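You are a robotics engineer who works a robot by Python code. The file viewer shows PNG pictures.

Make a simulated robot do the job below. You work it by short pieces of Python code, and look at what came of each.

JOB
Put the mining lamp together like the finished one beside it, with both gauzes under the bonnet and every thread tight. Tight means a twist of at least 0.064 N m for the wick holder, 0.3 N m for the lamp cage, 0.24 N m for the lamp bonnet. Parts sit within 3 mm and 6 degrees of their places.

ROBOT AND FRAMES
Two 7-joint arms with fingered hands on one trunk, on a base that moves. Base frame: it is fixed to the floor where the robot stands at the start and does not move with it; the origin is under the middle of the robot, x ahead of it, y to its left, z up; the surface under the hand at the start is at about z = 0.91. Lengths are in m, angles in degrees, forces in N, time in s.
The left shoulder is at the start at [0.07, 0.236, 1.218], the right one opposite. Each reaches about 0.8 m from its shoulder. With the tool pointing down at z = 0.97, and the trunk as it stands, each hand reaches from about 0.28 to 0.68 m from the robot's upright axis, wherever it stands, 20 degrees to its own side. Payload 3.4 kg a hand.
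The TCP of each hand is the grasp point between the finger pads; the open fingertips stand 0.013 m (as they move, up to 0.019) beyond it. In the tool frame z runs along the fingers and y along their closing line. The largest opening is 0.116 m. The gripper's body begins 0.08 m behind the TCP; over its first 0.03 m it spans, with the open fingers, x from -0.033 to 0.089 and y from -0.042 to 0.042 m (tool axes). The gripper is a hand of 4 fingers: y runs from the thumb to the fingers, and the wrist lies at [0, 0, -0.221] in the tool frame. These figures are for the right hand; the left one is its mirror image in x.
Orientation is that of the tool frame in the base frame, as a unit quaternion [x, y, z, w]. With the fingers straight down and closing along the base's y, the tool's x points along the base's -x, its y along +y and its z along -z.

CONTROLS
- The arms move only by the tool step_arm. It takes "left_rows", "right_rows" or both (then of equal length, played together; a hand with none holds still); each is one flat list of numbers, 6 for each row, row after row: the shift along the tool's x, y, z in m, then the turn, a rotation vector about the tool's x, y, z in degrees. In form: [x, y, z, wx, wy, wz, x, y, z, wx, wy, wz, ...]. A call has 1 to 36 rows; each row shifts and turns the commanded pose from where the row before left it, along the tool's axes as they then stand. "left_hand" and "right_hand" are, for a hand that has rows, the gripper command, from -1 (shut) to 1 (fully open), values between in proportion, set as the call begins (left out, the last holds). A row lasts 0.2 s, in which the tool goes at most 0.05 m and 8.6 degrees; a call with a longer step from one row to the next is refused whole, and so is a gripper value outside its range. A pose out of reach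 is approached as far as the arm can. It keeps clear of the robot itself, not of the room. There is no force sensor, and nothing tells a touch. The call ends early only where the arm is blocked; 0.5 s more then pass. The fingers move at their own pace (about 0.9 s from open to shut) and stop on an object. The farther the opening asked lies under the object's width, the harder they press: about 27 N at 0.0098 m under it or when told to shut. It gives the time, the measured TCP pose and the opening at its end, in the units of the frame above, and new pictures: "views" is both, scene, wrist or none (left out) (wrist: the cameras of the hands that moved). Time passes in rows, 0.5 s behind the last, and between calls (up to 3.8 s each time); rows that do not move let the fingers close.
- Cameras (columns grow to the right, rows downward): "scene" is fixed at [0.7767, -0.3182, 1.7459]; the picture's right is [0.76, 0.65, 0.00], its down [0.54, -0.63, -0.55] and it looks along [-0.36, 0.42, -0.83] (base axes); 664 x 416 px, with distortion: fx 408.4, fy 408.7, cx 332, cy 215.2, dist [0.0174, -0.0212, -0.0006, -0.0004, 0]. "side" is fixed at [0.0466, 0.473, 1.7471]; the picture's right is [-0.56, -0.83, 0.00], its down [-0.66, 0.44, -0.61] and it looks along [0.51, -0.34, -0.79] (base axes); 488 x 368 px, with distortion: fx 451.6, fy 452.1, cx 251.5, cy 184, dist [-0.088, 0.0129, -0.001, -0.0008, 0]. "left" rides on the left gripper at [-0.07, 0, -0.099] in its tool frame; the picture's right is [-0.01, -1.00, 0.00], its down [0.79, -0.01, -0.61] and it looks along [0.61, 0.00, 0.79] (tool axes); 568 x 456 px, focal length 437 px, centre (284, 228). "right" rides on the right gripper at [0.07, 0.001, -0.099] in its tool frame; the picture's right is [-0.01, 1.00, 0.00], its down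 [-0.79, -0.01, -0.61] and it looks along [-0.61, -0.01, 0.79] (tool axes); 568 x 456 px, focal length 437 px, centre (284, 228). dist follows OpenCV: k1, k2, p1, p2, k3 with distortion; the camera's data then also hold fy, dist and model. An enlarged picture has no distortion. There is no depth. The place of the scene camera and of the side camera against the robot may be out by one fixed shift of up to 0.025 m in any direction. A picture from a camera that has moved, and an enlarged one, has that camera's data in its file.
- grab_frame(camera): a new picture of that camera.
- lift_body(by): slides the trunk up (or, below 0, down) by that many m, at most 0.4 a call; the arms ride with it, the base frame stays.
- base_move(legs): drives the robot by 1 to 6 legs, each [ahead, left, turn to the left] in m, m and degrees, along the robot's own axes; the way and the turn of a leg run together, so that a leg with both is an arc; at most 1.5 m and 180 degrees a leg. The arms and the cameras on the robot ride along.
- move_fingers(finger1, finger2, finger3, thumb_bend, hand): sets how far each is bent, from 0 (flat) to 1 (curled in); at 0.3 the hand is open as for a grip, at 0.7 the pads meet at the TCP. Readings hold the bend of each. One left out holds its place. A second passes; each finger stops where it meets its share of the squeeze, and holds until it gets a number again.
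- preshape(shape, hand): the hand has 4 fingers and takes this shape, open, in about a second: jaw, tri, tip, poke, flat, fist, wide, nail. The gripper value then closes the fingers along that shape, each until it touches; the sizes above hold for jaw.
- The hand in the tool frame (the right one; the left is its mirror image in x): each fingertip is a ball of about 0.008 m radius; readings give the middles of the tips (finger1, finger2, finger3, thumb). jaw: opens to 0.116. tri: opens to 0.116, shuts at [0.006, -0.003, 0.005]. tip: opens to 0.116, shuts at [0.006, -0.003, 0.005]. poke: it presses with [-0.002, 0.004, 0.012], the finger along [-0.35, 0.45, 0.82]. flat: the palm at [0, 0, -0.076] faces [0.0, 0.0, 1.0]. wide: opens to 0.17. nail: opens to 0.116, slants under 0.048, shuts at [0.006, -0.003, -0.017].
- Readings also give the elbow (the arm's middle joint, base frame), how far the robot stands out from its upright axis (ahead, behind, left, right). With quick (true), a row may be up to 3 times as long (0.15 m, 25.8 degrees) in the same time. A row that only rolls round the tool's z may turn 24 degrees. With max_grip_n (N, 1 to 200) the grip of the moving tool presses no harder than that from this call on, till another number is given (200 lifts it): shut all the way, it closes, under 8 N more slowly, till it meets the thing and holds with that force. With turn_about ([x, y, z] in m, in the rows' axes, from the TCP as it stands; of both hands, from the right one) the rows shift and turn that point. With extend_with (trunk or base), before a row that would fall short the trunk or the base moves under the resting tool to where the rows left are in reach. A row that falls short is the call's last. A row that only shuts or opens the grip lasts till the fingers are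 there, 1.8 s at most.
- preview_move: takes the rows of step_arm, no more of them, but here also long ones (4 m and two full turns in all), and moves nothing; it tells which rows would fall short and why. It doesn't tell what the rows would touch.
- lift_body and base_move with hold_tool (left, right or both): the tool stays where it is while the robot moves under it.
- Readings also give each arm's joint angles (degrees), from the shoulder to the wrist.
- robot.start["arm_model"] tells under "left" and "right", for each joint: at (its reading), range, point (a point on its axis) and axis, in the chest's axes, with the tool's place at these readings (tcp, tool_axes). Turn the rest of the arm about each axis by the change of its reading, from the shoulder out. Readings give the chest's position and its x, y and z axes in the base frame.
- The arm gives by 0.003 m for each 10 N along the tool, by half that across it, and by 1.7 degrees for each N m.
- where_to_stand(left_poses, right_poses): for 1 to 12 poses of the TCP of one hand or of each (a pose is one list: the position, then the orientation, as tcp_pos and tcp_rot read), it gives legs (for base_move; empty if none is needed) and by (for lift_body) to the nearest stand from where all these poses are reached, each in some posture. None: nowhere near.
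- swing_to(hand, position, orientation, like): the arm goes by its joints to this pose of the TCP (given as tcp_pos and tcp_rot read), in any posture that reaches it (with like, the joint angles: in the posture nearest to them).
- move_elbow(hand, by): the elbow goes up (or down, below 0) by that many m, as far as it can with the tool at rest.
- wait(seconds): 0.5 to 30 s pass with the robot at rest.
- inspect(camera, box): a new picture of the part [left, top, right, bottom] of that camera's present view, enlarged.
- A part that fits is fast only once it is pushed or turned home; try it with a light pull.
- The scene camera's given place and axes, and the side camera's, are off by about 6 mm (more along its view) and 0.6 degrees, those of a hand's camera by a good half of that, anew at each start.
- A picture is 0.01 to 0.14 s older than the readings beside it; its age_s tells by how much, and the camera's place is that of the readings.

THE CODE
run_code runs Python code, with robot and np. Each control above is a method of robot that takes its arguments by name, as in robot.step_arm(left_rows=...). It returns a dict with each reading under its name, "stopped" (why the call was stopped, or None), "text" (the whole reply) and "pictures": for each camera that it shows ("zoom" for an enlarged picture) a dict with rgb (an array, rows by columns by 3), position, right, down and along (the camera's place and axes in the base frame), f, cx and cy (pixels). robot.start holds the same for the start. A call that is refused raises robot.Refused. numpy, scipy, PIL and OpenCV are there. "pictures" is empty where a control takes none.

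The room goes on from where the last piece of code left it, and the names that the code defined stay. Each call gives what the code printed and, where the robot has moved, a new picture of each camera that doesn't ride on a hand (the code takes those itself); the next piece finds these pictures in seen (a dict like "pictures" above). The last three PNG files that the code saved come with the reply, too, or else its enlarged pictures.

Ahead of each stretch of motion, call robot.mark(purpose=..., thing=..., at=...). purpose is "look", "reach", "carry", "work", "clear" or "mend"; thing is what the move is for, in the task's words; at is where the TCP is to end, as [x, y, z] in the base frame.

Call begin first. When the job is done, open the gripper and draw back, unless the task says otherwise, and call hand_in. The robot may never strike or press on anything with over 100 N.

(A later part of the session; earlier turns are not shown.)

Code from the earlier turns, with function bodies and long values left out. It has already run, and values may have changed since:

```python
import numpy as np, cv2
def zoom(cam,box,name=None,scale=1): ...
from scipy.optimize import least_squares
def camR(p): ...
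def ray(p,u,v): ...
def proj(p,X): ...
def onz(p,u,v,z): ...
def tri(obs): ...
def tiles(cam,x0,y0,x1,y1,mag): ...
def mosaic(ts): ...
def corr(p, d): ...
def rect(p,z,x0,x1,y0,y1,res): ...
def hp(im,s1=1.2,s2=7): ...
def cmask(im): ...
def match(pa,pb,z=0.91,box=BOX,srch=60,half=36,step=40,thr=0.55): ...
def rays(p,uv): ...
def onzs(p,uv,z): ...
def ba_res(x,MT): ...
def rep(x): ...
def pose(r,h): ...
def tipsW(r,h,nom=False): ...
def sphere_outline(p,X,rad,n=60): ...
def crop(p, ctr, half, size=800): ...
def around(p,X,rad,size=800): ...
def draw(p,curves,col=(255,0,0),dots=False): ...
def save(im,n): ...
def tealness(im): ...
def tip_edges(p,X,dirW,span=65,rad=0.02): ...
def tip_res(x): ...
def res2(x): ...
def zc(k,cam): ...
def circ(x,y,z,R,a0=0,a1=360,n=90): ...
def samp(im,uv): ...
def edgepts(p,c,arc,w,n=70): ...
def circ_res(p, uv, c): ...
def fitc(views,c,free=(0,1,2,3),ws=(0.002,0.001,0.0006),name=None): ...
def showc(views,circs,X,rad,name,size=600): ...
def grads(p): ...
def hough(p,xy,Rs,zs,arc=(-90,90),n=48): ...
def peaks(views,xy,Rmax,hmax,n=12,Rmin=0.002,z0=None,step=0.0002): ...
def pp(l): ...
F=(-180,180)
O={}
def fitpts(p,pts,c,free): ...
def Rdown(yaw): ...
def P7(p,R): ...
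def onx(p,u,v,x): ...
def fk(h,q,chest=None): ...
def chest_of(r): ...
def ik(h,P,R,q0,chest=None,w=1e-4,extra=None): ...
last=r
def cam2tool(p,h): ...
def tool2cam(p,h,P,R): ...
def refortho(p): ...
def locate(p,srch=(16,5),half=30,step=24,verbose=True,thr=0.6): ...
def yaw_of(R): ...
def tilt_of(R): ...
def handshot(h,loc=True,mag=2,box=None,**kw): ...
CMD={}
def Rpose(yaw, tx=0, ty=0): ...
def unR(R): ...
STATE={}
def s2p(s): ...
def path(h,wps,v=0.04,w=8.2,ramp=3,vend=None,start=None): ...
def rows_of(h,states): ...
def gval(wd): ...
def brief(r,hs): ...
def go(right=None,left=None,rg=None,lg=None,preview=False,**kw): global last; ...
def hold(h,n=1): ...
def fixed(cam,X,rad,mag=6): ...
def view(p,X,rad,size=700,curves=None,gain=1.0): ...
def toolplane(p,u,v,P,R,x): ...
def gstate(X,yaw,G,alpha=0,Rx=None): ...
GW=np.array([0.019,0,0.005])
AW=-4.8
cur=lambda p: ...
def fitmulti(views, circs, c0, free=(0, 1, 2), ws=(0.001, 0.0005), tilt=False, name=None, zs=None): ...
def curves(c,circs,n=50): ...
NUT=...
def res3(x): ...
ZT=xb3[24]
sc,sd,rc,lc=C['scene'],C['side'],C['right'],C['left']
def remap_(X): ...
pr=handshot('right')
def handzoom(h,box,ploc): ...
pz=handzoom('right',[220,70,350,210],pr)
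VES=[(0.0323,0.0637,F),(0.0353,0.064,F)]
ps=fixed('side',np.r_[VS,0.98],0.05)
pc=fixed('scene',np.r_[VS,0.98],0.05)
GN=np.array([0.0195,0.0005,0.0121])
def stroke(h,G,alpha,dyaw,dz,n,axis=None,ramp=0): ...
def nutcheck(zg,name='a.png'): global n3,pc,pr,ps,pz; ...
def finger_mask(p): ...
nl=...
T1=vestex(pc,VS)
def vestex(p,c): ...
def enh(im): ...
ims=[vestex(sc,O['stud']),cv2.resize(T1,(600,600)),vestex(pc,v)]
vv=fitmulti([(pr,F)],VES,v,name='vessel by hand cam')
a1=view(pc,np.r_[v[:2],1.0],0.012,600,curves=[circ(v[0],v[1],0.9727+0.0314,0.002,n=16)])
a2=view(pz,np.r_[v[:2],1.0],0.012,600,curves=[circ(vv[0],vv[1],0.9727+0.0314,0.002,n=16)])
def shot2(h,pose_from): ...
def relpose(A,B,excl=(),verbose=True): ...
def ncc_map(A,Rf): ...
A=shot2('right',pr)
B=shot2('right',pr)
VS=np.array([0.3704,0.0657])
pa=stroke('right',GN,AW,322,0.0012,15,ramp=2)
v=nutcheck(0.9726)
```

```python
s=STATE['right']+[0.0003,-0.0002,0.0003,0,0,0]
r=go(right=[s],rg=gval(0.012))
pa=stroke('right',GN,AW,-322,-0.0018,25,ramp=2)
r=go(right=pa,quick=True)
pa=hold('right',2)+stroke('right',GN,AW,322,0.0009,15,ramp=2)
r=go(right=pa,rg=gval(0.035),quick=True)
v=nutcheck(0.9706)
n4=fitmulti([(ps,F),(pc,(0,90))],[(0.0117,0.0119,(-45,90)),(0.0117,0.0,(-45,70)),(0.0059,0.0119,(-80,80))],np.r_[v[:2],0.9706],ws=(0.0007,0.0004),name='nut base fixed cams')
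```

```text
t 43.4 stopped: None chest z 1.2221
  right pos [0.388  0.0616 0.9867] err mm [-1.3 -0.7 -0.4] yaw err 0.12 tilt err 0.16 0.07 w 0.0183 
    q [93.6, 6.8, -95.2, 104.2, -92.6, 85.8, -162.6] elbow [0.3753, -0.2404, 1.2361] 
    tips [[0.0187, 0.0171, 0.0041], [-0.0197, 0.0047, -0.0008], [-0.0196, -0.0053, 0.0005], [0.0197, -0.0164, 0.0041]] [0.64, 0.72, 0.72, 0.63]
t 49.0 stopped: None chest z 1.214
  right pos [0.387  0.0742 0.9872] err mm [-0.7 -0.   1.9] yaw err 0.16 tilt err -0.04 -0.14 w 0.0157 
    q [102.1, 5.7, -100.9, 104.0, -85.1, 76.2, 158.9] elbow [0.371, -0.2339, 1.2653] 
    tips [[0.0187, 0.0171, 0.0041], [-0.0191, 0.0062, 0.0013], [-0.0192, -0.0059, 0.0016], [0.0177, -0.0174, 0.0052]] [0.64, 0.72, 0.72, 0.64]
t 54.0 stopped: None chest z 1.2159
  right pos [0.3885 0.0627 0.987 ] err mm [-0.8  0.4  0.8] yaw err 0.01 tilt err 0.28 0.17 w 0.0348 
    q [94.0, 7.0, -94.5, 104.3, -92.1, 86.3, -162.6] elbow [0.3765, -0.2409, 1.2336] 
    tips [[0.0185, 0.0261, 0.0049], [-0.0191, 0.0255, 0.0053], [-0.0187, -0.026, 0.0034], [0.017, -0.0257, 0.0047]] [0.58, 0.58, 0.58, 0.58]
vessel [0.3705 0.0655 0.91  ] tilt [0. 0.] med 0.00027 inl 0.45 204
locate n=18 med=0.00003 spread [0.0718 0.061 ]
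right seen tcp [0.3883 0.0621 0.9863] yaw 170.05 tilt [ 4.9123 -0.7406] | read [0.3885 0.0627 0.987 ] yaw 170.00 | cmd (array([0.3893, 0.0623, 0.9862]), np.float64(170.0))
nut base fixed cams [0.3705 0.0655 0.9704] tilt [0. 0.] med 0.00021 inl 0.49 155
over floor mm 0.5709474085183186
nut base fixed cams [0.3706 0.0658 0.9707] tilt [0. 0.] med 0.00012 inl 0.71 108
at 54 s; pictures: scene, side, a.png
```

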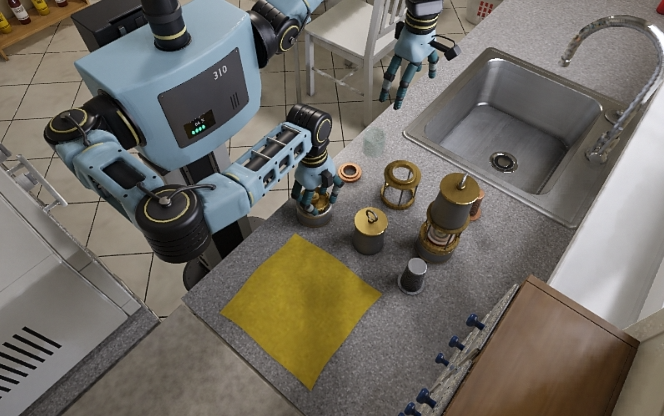

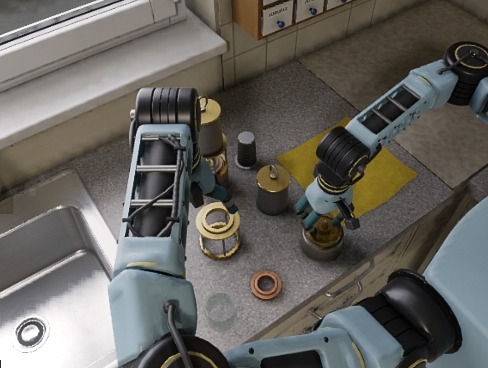

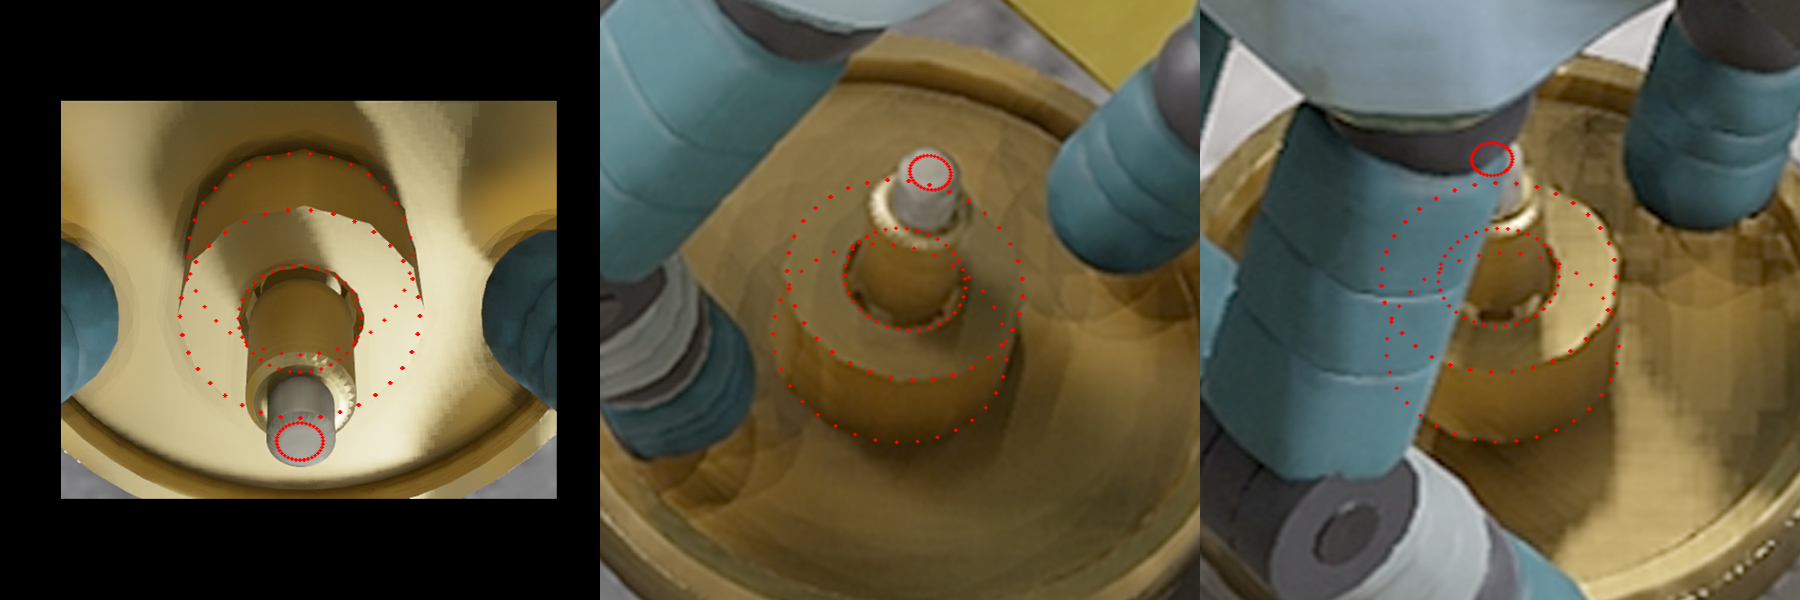

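```python
s=STATE['right']+[0.0003,0,0.0003,0,0,0]
r=go(right=[s],rg=gval(0.012))
N0=zoom('right',[230,85,340,200])
def stroke2(h,G,alpha,steps,dz,zfrac=None):
    P,R=CMD[h];A=P+R.apply(G);y0=STATE[h][3];u=np.cumsum(steps)/np.sum(steps);tot=np.sum(steps)
    return [gstate(A+[0,0,dz*min(1,t/(zfrac or 1))],y0+tot*t,G,alpha) for t in u]
steps=-np.array([5,10]+[14]*13+[11,9]+[7]*13+[6,5,3])*1.0;print(steps.sum(),len(steps))
r=go(right=stroke2('right',GN,AW,steps,-0.0022,0.75),quick=True)
N1=zoom('right',[230,85,340,200])
save(np.hstack([N0['rgb'],N1['rgb']]),'b.png')
v=nutcheck(0.9696)
```

```text
t 55.2 stopped: None chest z 1.2159
  right pos [0.3901 0.0623 0.9872] err mm [ 0.5 -0.   0.7] yaw err 0.01 tilt err 0.28 0.17 w 0.0188 
    q [94.0, 6.9, -94.5, 104.1, -92.2, 86.4, -162.6] elbow [0.3765, -0.2409, 1.2336] 
    tips [[0.019, 0.0169, 0.0046], [-0.0191, 0.0055, 0.0005], [-0.0187, -0.0064, -0.0006], [0.0182, -0.016, 0.0025]] [0.64, 0.72, 0.72, 0.63]
-322.0 33
t 62.3 stopped: None chest z 1.2167
  right pos [0.3872 0.0749 0.9852] err mm [-0.8  0.7  0.9] yaw err 0.04 tilt err 0.24 -0.31 w 0.0124 
    q [101.2, 5.6, -100.5, 103.7, -86.1, 76.8, 159.1] elbow [0.3721, -0.2318, 1.2646] 
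    tips [[0.0194, 0.013, 0.0049], [-0.0184, 0.0144, 0.0045], [-0.019, -0.0131, 0.0036], [0.0188, -0.0135, 0.0051]] [0.66, 0.66, 0.66, 0.65]
vessel [0.3706 0.0659 0.9105] tilt [0. 0.] med 0.00040 inl 0.29 103
locate n=36 med=0.00003 spread [0.0921 0.0268]
right seen tcp [0.3877 0.0746 0.9847] yaw -151.73 tilt [4.3249 1.9897] | read [0.3872 0.0749 0.9852] yaw -151.94 | cmd (array([0.388 , 0.0742, 0.9843]), np.float64(-152.0))
nut base fixed cams [0.3706 0.0659 0.9695] tilt [0. 0.] med 0.00035 inl 0.33 80
over floor mm -0.3643762354211266
at 62 s; pictures: scene, side, b.png, a.png
```

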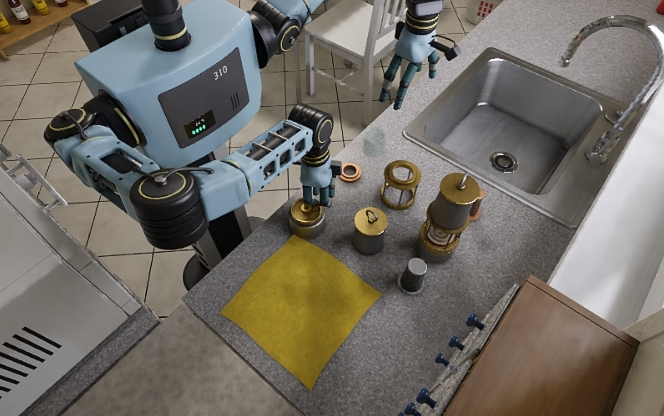

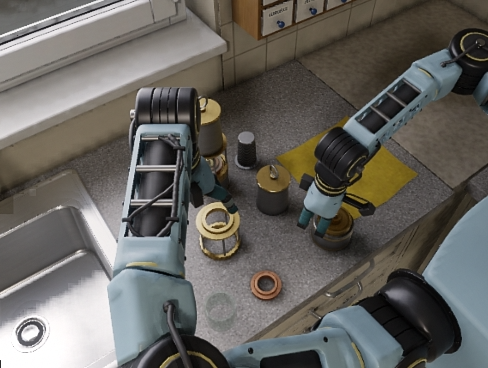

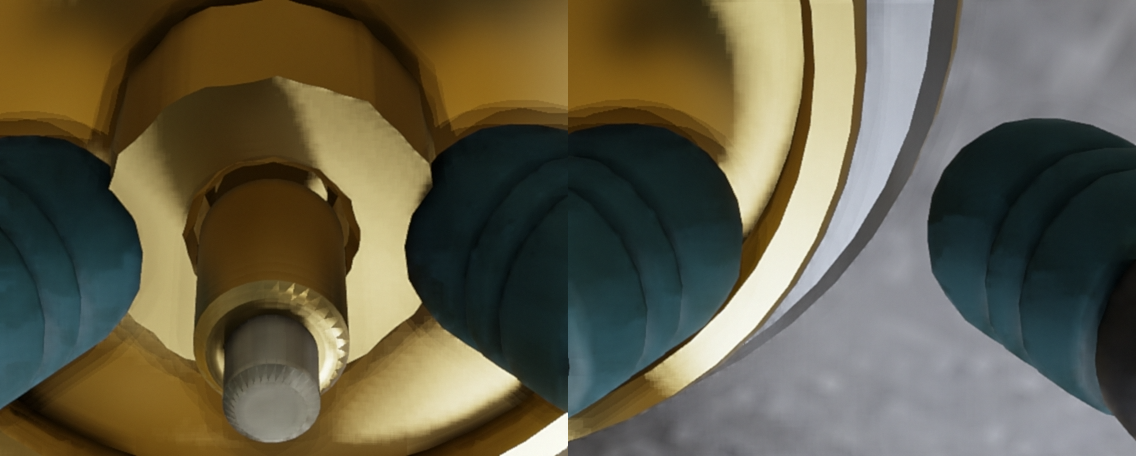

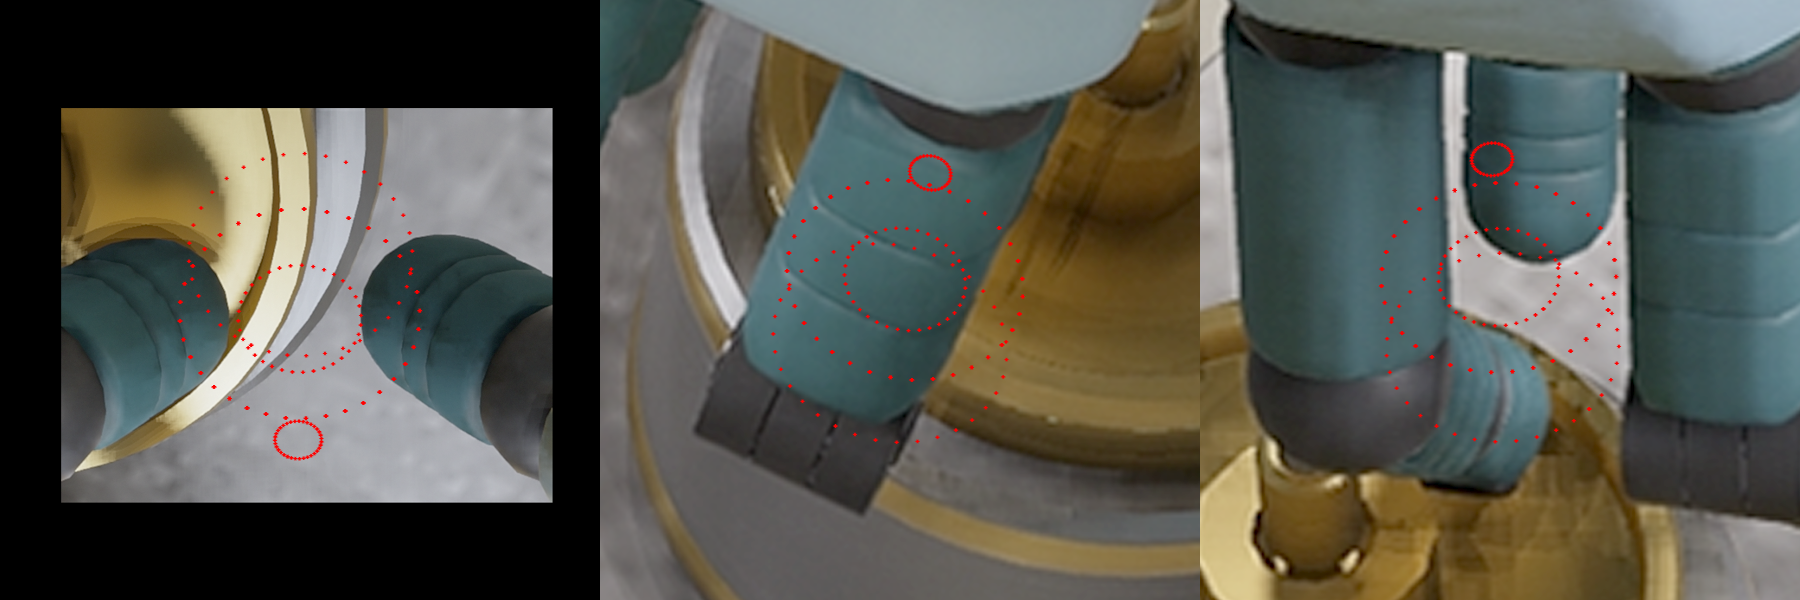

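```python
ps=fixed('side',[0.375,0.035,0.96],0.075);pc=fixed('scene',[0.375,0.035,0.96],0.075)
pr=handshot('right')
V=[view(p,[0.375,0.035,0.965],0.07,800,gain=1.3) for p in(ps,pc)]
save(np.hstack([x[1] for x in V]),'a.png');save(pr['rgb'],'b.png')
```

```text
locate n=38 med=0.00003 spread [0.0909 0.0271]
right seen tcp [0.3877 0.0747 0.9846] yaw -151.74 tilt [4.3536 1.9751] | read [0.3872 0.0749 0.9852] yaw -151.94 | cmd (array([0.388 , 0.0742, 0.9843]), np.float64(-152.0))
at 62 s; pictures: a.png, b.png
```

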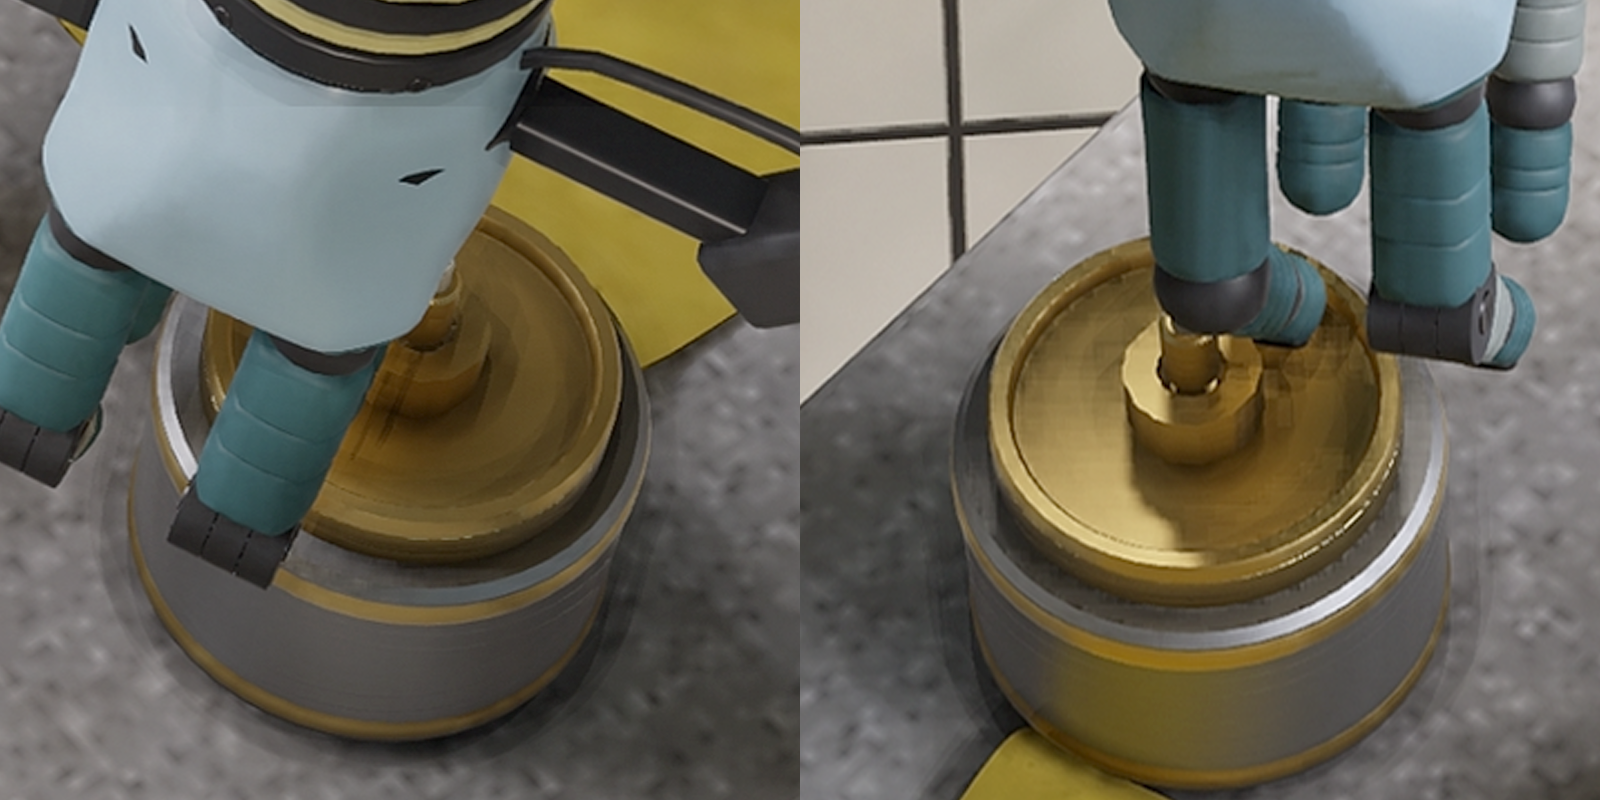

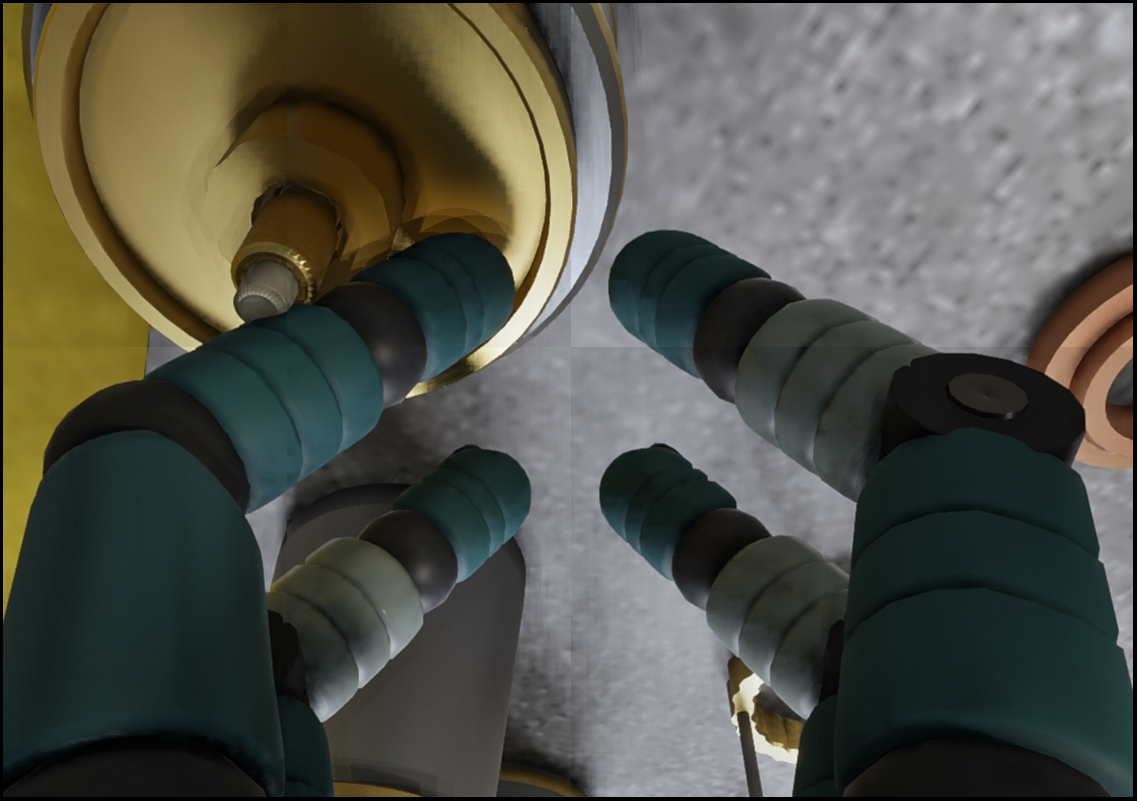

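```python
g=onz(V[1][0],1195-800,402,ZT+0.064);print(g)
v=fitmulti([(ps,(-30,150)),(pc,(-150,110)),(pr,F)],VES,np.r_[g[:2],ZT],ws=(0.002,0.001,0.0005),name='vessel',tilt=True)
v=fitmulti([(ps,(-30,150)),(pc,(-150,110)),(pr,F)],VES,np.r_[g[:2],ZT],ws=(0.002,0.001,0.0005),name='vessel')
pz=handzoom('right',[80,30,220,170],pr)
n4=fitmulti([(ps,(-20,120)),(pc,(-100,100)),(pz,F)],[(0.0117,0.0119,(-90,90)),(0.0117,0.0,(-60,60)),(0.0059,0.0119,(-80,80))],np.r_[v[:2],0.9698],ws=(0.0008,0.0004),name='nut')
n5=fitmulti([(ps,(-20,120)),(pc,(-100,100))],[(0.0117,0.0119,(-90,90)),(0.0117,0.0,(-60,60)),(0.0059,0.0119,(-80,80))],np.r_[v[:2],0.9698],ws=(0.0008,0.0004),name='nut')
cv_=curves(n4,NUT[:5]+[(0.002,0.0314,F)],36)+curves(v,VES)
save(np.hstack([view(p,n4[:3]+[0,0,0.008],0.04,600,cv_,gain=1.5)[1] for p in(pz,ps,pc)]),'a.png')
print('cloth corner was (0.3734,-0.0085); now',onz(V[0][0],643,367,ZT+0.001),onz(V[1][0],1028-800,727,ZT+0.001))
```

```text
[0.379  0.03   0.9738]
vessel [0.3783 0.0315 0.91  ] tilt [-0.2815 -0.4856] med 0.00012 inl 0.70 245
vessel [0.378 0.031 0.91 ] tilt [0. 0.] med 0.00014 inl 0.58 250
nut [0.378  0.031  0.9701] tilt [0. 0.] med 0.00016 inl 0.58 197
nut [0.378  0.0309 0.9701] tilt [0. 0.] med 0.00015 inl 0.54 121
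cloth corner was (0.3734,-0.0085); now [ 0.3778 -0.0366  0.9108] [ 0.3729 -0.0121  0.9108]
at 62 s; pictures: a.png
```

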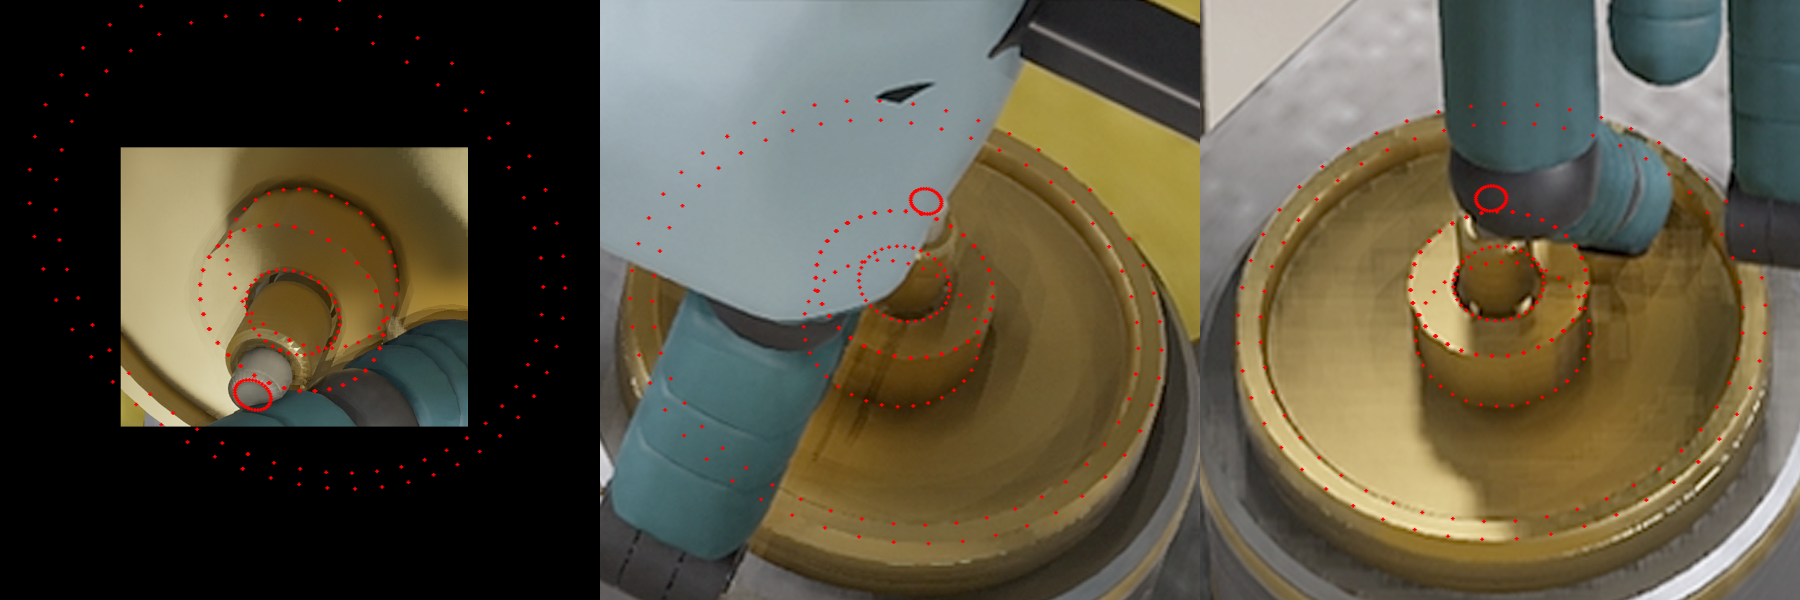

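```python
VS=np.array([0.378,0.031])
A0=CMD['right'][0]+CMD['right'][1].apply(GN);print(A0)
zt=0.9727
wp=[gstate(A0+[0,0.002,0.034],222,GN,AW),gstate(np.r_[(A0[:2]+VS)/2,A0[2]+0.04],280,GN,AW)]
wp2=[gstate(np.r_[VS+[0.0005,0],A0[2]+0.036],335,GN,AW),gstate(np.r_[VS+[0.0005,0],zt],350,GN,AW)]
robot.mark(purpose='mend',thing='wick holder',at=[float(x) for x in wp2[-1][:3]])
pa=path('right',wp+wp2,v=0.012,ramp=2);print(len(pa))
k=next(i for i,s in enumerate(pa) if s[2]>STATE['right'][2]+0.03)+1
r=go(right=pa[:k])
r=go(right=pa[k:],rg=gval(0.036))
pr=handshot('right');pz=handzoom('right',[220,70,350,210],pr)
Ps,Rs=cam2tool(pr,'right')
v=fitmulti([(pr,F)],VES,np.r_[VS,ZT],ws=(0.002,0.001,0.0005),name='vessel')
n4=fitmulti([(pz,F)],NUT,np.r_[v[:2],0.970],free=(2,),ws=(0.001,0.0005),name='nut')
print('pinch - nut base',(Ps+Rs.apply(GW)-n4[:3])*1e3)
save(draw(pr,curves(v,VES)+curves(n4,NUT),dots=True),'a.png')
```

```text
[0.3715 0.066  0.9706]
22
t 63.9 stopped: None chest z 1.2166
  right pos [0.385  0.0801 1.0211] err mm [-0.3  0.2  2.5] yaw err 0.06 tilt err 0.42 -0.11 w 0.0114 
    q [103.0, 6.1, -96.1, 103.2, -82.7, 79.8, 143.2] elbow [0.3698, -0.2378, 1.2744] 
    tips [[0.0194, 0.013, 0.0049], [-0.0184, 0.0144, 0.0045], [-0.019, -0.0131, 0.0036], [0.0188, -0.0135, 0.0051]] [0.66, 0.66, 0.66, 0.66]
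t 67.9 stopped: None chest z 1.2166
  right pos [0.361  0.0347 0.9862] err mm [ 0.6  0.  -0.2] yaw err -0.22 tilt err -0.15 -0.05 w 0.0359 
    q [92.4, 13.9, -93.3, 109.0, -84.1, 85.4, 14.9] elbow [0.3731, -0.2736, 1.2304] 
    tips [[0.0194, 0.0265, 0.0048], [-0.0187, 0.026, 0.0041], [-0.0194, -0.0264, 0.004], [0.0192, -0.027, 0.0053]] [0.58, 0.58, 0.58, 0.58]
locate n=14 med=0.00003 spread [0.0238 0.0859]
right seen tcp [0.3594 0.0347 0.9868] yaw -10.23 tilt [-4.8121  0.8102] | read [0.361  0.0347 0.9862] yaw -10.23 | cmd (array([0.3604, 0.0347, 0.9864]), np.float64(-10.0))
vessel [0.3779 0.0311 0.9103] tilt [0. 0.] med 0.00016 inl 0.54 110
nut [0.3779 0.0311 0.97  ] tilt [0. 0.] med 0.00018 inl 0.56 134
pinch - nut base [-0.2795  0.353  10.2488]
at 68 s; pictures: scene, side, a.png
```

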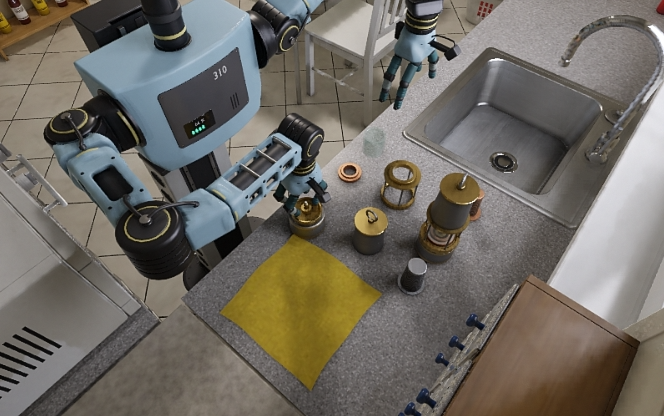

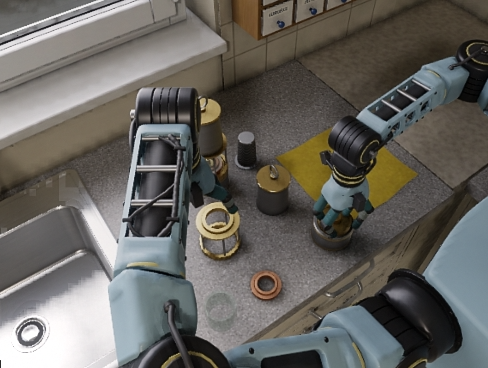

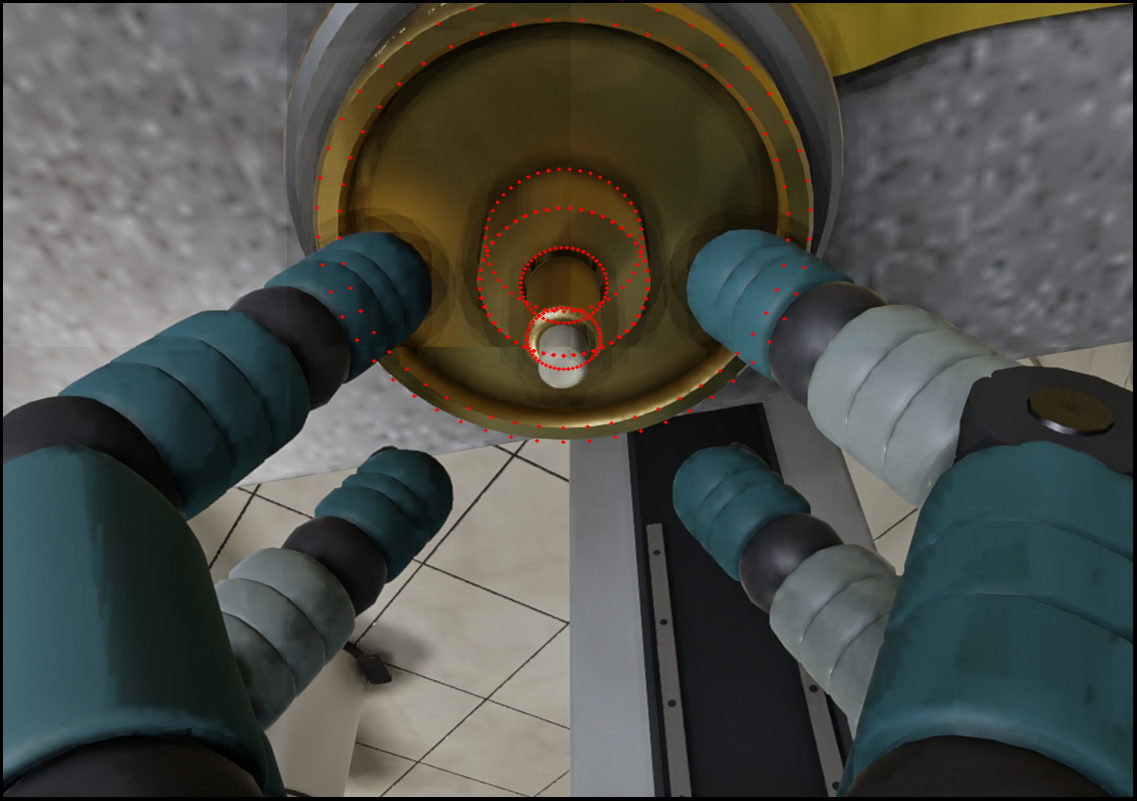

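```python
def polar(p,c,z,r0,r1,a0=-180,a1=180,da=0.25,dr=0.00003):
    A_,R_=np.meshgrid(np.radians(np.arange(a0,a1,da)),np.arange(r1,r0,-dr))
    P=np.c_[(c[0]+R_*np.cos(A_)).ravel(),(c[1]+R_*np.sin(A_)).ravel(),np.full(A_.size,z)]
    return samp(p['rgb'],proj(p,P).reshape(*A_.shape,2))
TW=[]
def twshot():
    pr=handshot('right');pz=handzoom('right',[225,85,345,205],pr);pv=handzoom('right',[135,0,435,230],pr)
    v=fitmulti([(pv,F)],VES,np.r_[VS,ZT],ws=(0.002,0.001,0.0005),name='vessel')
    TW.append(dict(pr=pr,pz=pz,pv=pv,v=v,r=last));return TW[-1]
def twshow(L):
    g=lambda im:(255*(im/255.)**0.6).astype(np.uint8)
    save(np.hstack([g(t['pz']['rgb']) for t in L]),'a.png')
    save(np.vstack([g(polar(t['pz'],t['v'],0.9700+0.0119,0.009,0.0135)) for t in L]+[g(polar(t['pv'],t['v'],ZT+0.0637,0.031,0.037,dr=0.00004)) for t in L]),'b.png')
robot.mark(purpose='work',thing='wick holder',at=[float(x) for x in STATE['right'][:3]])
s=STATE['right']+[0.0002,-0.0002,-0.0006,0,0,0]
r=go(right=[s],rg=gval(0.012),max_grip_n=24)
t0=twshot()
r=go(right=stroke('right',GN,AW,-15,-0.0006,4))
t1=twshot();twshow(TW)
```

```text
t 68.9 stopped: None chest z 1.2166
  right pos [0.3606 0.0354 0.9875] err mm [-0.   0.9  1.7] yaw err -0.34 tilt err -0.15 -0.05 w 0.0183 
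    q [92.3, 13.8, -93.4, 108.8, -84.2, 85.4, 14.9] elbow [0.3731, -0.2748, 1.2228] 
    tips [[0.0193, 0.0165, 0.0043], [-0.0187, 0.0044, 0.0002], [-0.0192, -0.0067, 0.0002], [0.0187, -0.0157, 0.0045]] [0.64, 0.73, 0.72, 0.63]
locate n=17 med=0.00003 spread [0.0229 0.0904]
right seen tcp [0.3594 0.0352 0.9856] yaw -10.20 tilt [-4.9856  0.8083] | read [0.3606 0.0354 0.9875] yaw -10.34 | cmd (array([0.3606, 0.0345, 0.9858]), np.float64(-10.0))
vessel [0.3785 0.0311 0.9104] tilt [0. 0.] med 0.00014 inl 0.58 105
t 70.3 stopped: None chest z 1.2166
  right pos [0.3619 0.0393 0.9865] err mm [-0.3  0.3  1.3] yaw err 0.15 tilt err -0.04 -0.12 w 0.0167 
    q [92.4, 14.0, -93.4, 109.0, -84.6, 84.1, 29.4] elbow [0.3718, -0.2746, 1.2266] 
    tips [[0.0191, 0.0169, 0.0049], [-0.0188, 0.0049, 0.0015], [-0.0193, -0.0061, 0.0016], [0.0179, -0.0169, 0.0038]] [0.64, 0.72, 0.72, 0.63]
locate n=15 med=0.00001 spread [0.032  0.0806]
right seen tcp [0.3609 0.0391 0.9859] yaw -24.75 tilt [-4.4375  1.9641] | read [0.3619 0.0393 0.9865] yaw -24.85 | cmd (array([0.3622, 0.039 , 0.9852]), np.float64(-25.0))
vessel [0.3794 0.0306 0.9103] tilt [0. 0.] med 0.00014 inl 0.60 100
at 70 s; pictures: scene, side, a.png, b.png
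```

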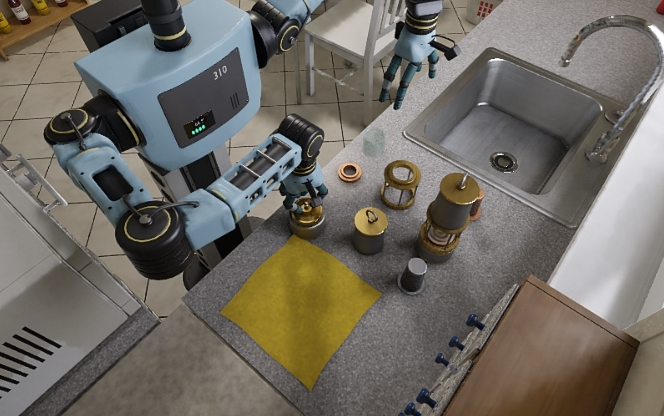

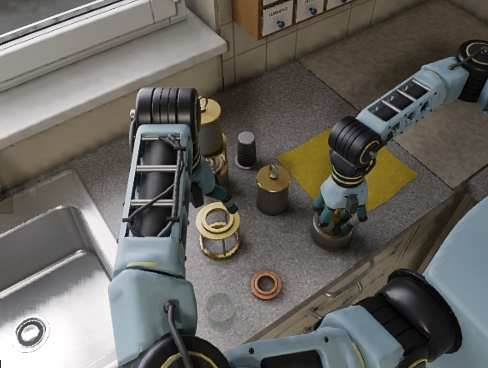

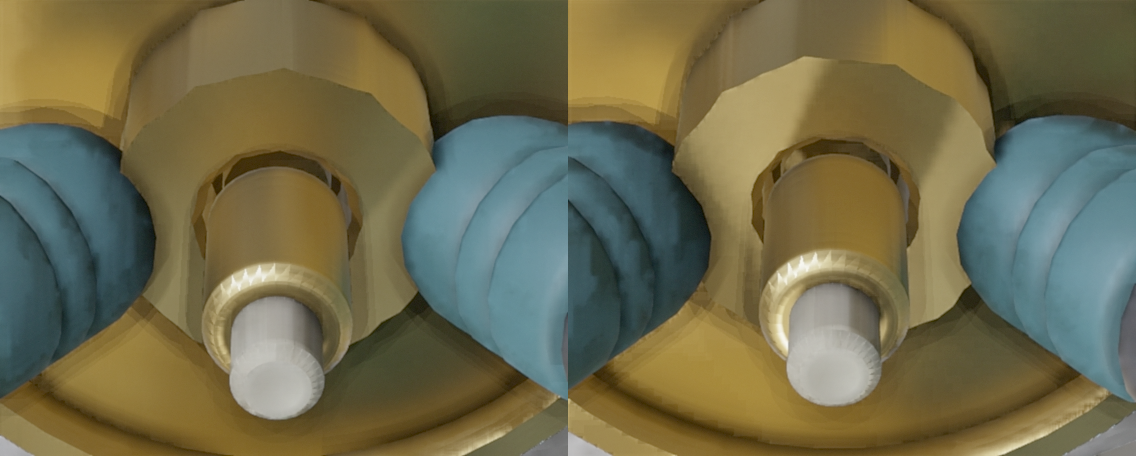

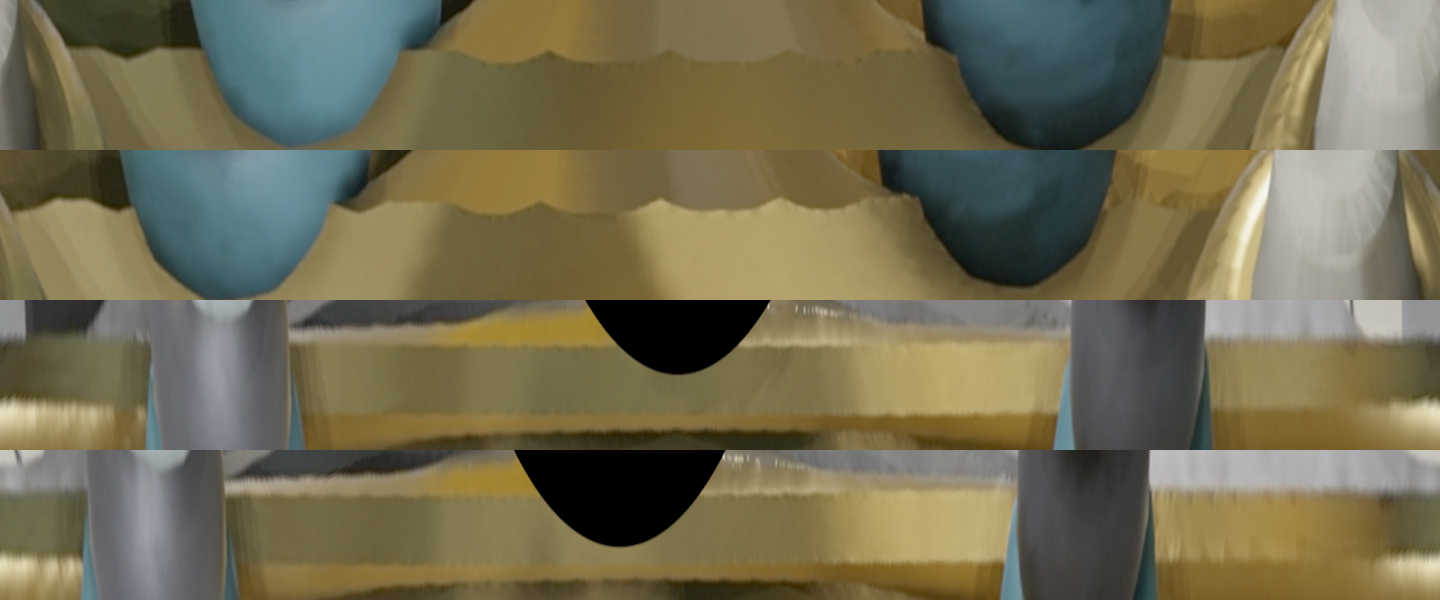

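```python
A=shot2('right',t1['pr'])
robot.mark(purpose='clear',thing='wick holder',at=[float(x) for x in STATE['right'][:3]+[0,0,0.05]])
r=go(right=hold('right',1),rg=gval(0.036))
B=shot2('right',t1['pr']);rv,qq=relpose(A,B)
Pa,Ra=cam2tool(A,'right');Pb,Rb=cam2tool(qq,'right');print('tcp shift in tool mm',Ra.inv().apply(Pb-Pa)*1e3,'torque est',-rv[2]/1.7)
t2=twshot();twshow(TW)
```

```text
t 71.5 stopped: None chest z 1.2166
  right pos [0.3615 0.0392 0.9862] err mm [-0.7  0.2  1. ] yaw err -0.09 tilt err -0.26 -0.06 w 0.0349 
    q [92.4, 14.0, -93.4, 109.0, -84.6, 84.1, 29.6] elbow [0.3718, -0.2746, 1.2266] 
    tips [[0.0188, 0.026, 0.0051], [-0.0191, 0.0244, 0.0043], [-0.0191, -0.0253, 0.0036], [0.0189, -0.0261, 0.005]] [0.57, 0.59, 0.59, 0.58]
n 608 turn about x,y,z deg [-0.005   0.0449 -0.1365] +-0.006 cam shift mm [-0.2864 -0.2023 -0.3111] res px 0.13
tcp shift in tool mm [-0.2185  0.1474  0.2754] torque est 0.08029448134261391
locate n=12 med=0.00002 spread [0.0353 0.0794]
right seen tcp [0.3605 0.0392 0.9856] yaw -24.89 tilt [-4.3397  1.8861] | read [0.3615 0.0392 0.9862] yaw -25.10 | cmd (array([0.3622, 0.039 , 0.9852]), np.float64(-25.0))
vessel [0.3787 0.0307 0.9097] tilt [0. 0.] med 0.00021 inl 0.49 105
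at 72 s; pictures: scene, side, a.png, b.png
```

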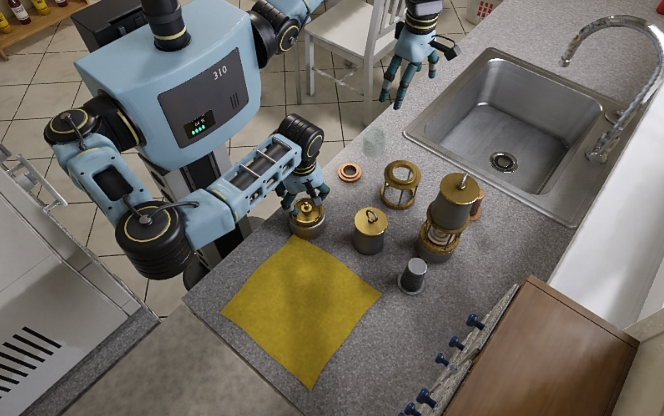

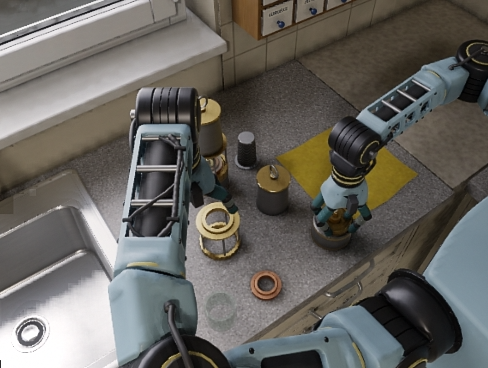

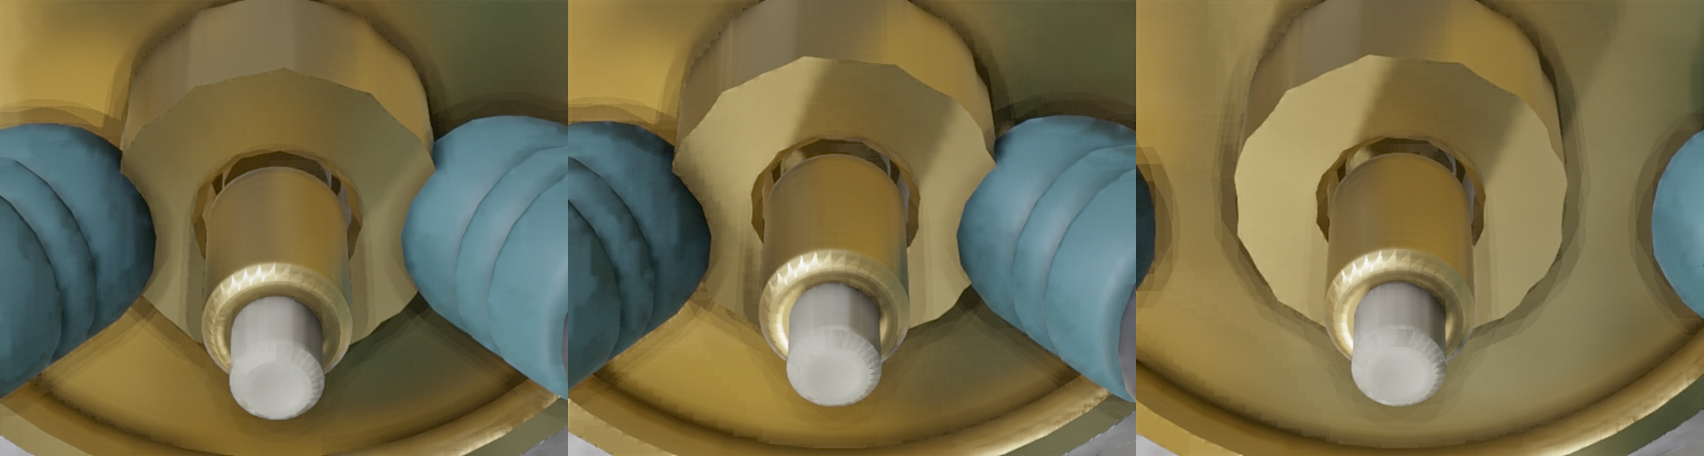

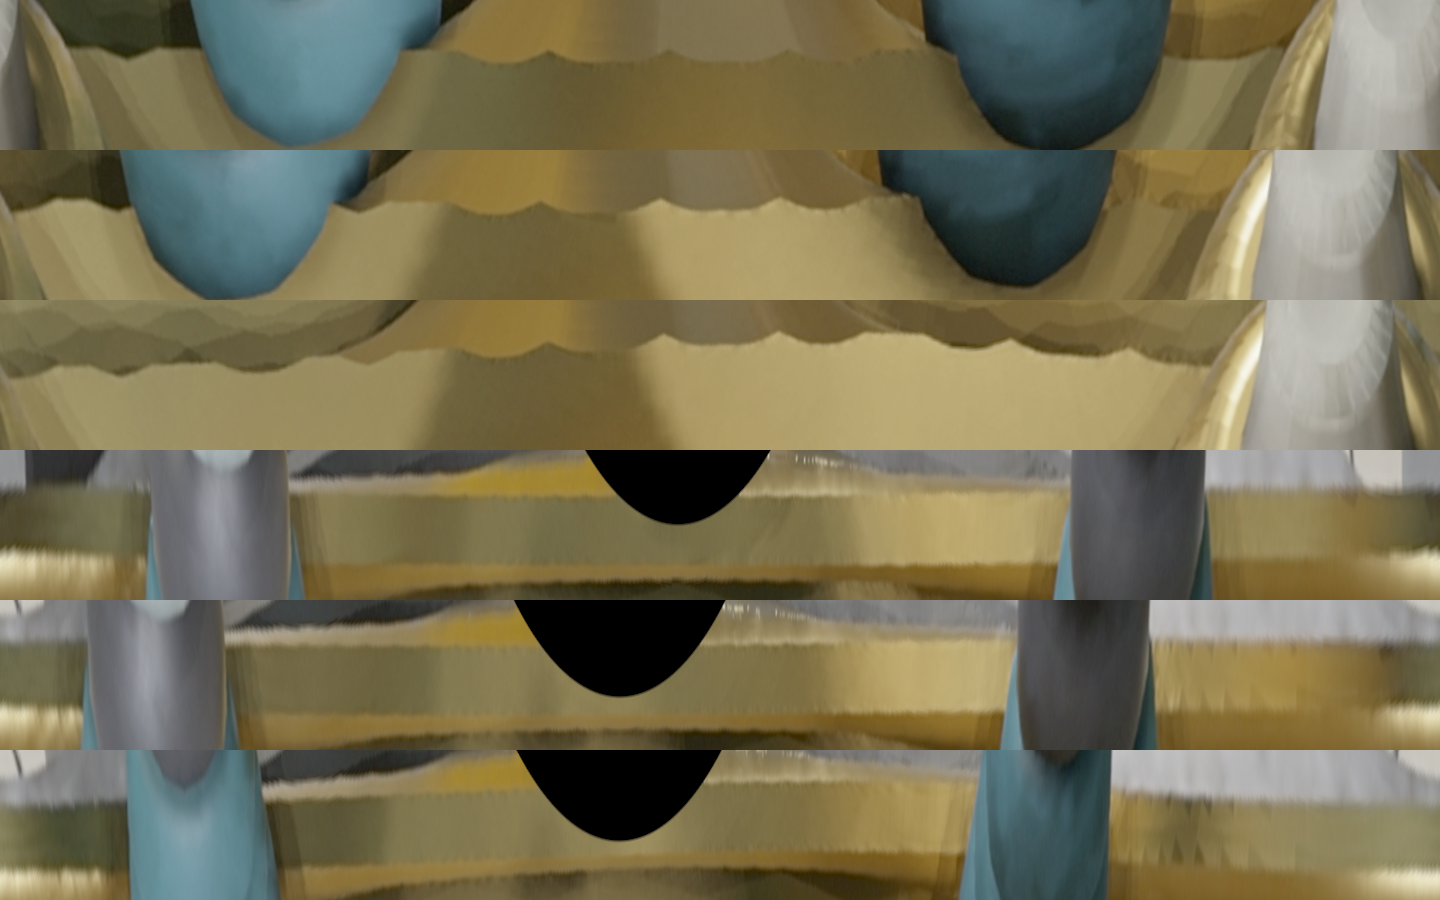

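```python
VS=np.array([0.3792,0.0306])
robot.mark(purpose='work',thing='wick holder',at=[float(x) for x in STATE['right'][:3]])
s=STATE['right']+[0.0006,-0.0003,0.0003,0,0,0]
r=go(right=[s],rg=-1,max_grip_n=200)
TW=[];t0=twshot()
r=go(right=stroke('right',GN,AW,-22,-0.001,3),views='wrist');W0=r['pictures']['right']
t1=twshot();A=shot2('right',t1['pr']);twshow(TW)
```

```text
t 73.0 stopped: None chest z 1.2166
  right pos [0.3619 0.0388 0.9869] err mm [-0.9  0.1  1.4] yaw err -0.09 tilt err -0.26 -0.06 w 0.0147 
    q [92.5, 14.1, -93.4, 109.1, -84.5, 84.2, 29.5] elbow [0.3726, -0.2755, 1.225] 
    tips [[0.0193, 0.0173, 0.0044], [-0.0188, 0.009, 0.0048], [-0.0193, -0.0092, 0.0048], [0.0185, -0.0183, 0.0052]] [0.63, 0.69, 0.7, 0.62]
locate n=14 med=0.00004 spread [0.0356 0.081 ]
right seen tcp [0.3611 0.039  0.9864] yaw -24.83 tilt [-4.461   1.7351] | read [0.3619 0.0388 0.9869] yaw -25.10 | cmd (array([0.3628, 0.0387, 0.9855]), np.float64(-25.0))
vessel [0.3791 0.0317 0.9091] tilt [0. 0.] med 0.00015 inl 0.65 92
t 74.2 stopped: None chest z 1.2166
  right pos [0.3654 0.0439 0.9869] err mm [-1.7 -0.4  2.4] yaw err 0.29 tilt err 0.15 -0.04 w 0.0144 
    q [92.7, 14.1, -93.8, 109.2, -85.9, 82.3, 51.3] elbow [0.3718, -0.2761, 1.2325] 
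    tips [[0.019, 0.0161, 0.004], [-0.0185, 0.0052, 0.0033], [-0.0187, -0.0056, 0.0032], [0.0192, -0.0172, 0.0026]] [0.65, 0.72, 0.72, 0.62]
locate n=12 med=0.00003 spread [0.057  0.0628]
right seen tcp [0.3651 0.0444 0.9848] yaw -46.64 tilt [-2.7605  3.6053] | read [0.3654 0.0439 0.9869] yaw -46.71 | cmd (array([0.3671, 0.0443, 0.9845]), np.float64(-47.0))
vessel [0.3792 0.0303 0.9095] tilt [0. 0.] med 0.00009 inl 0.69 95
at 74 s; pictures: scene, side, a.png, b.png
```

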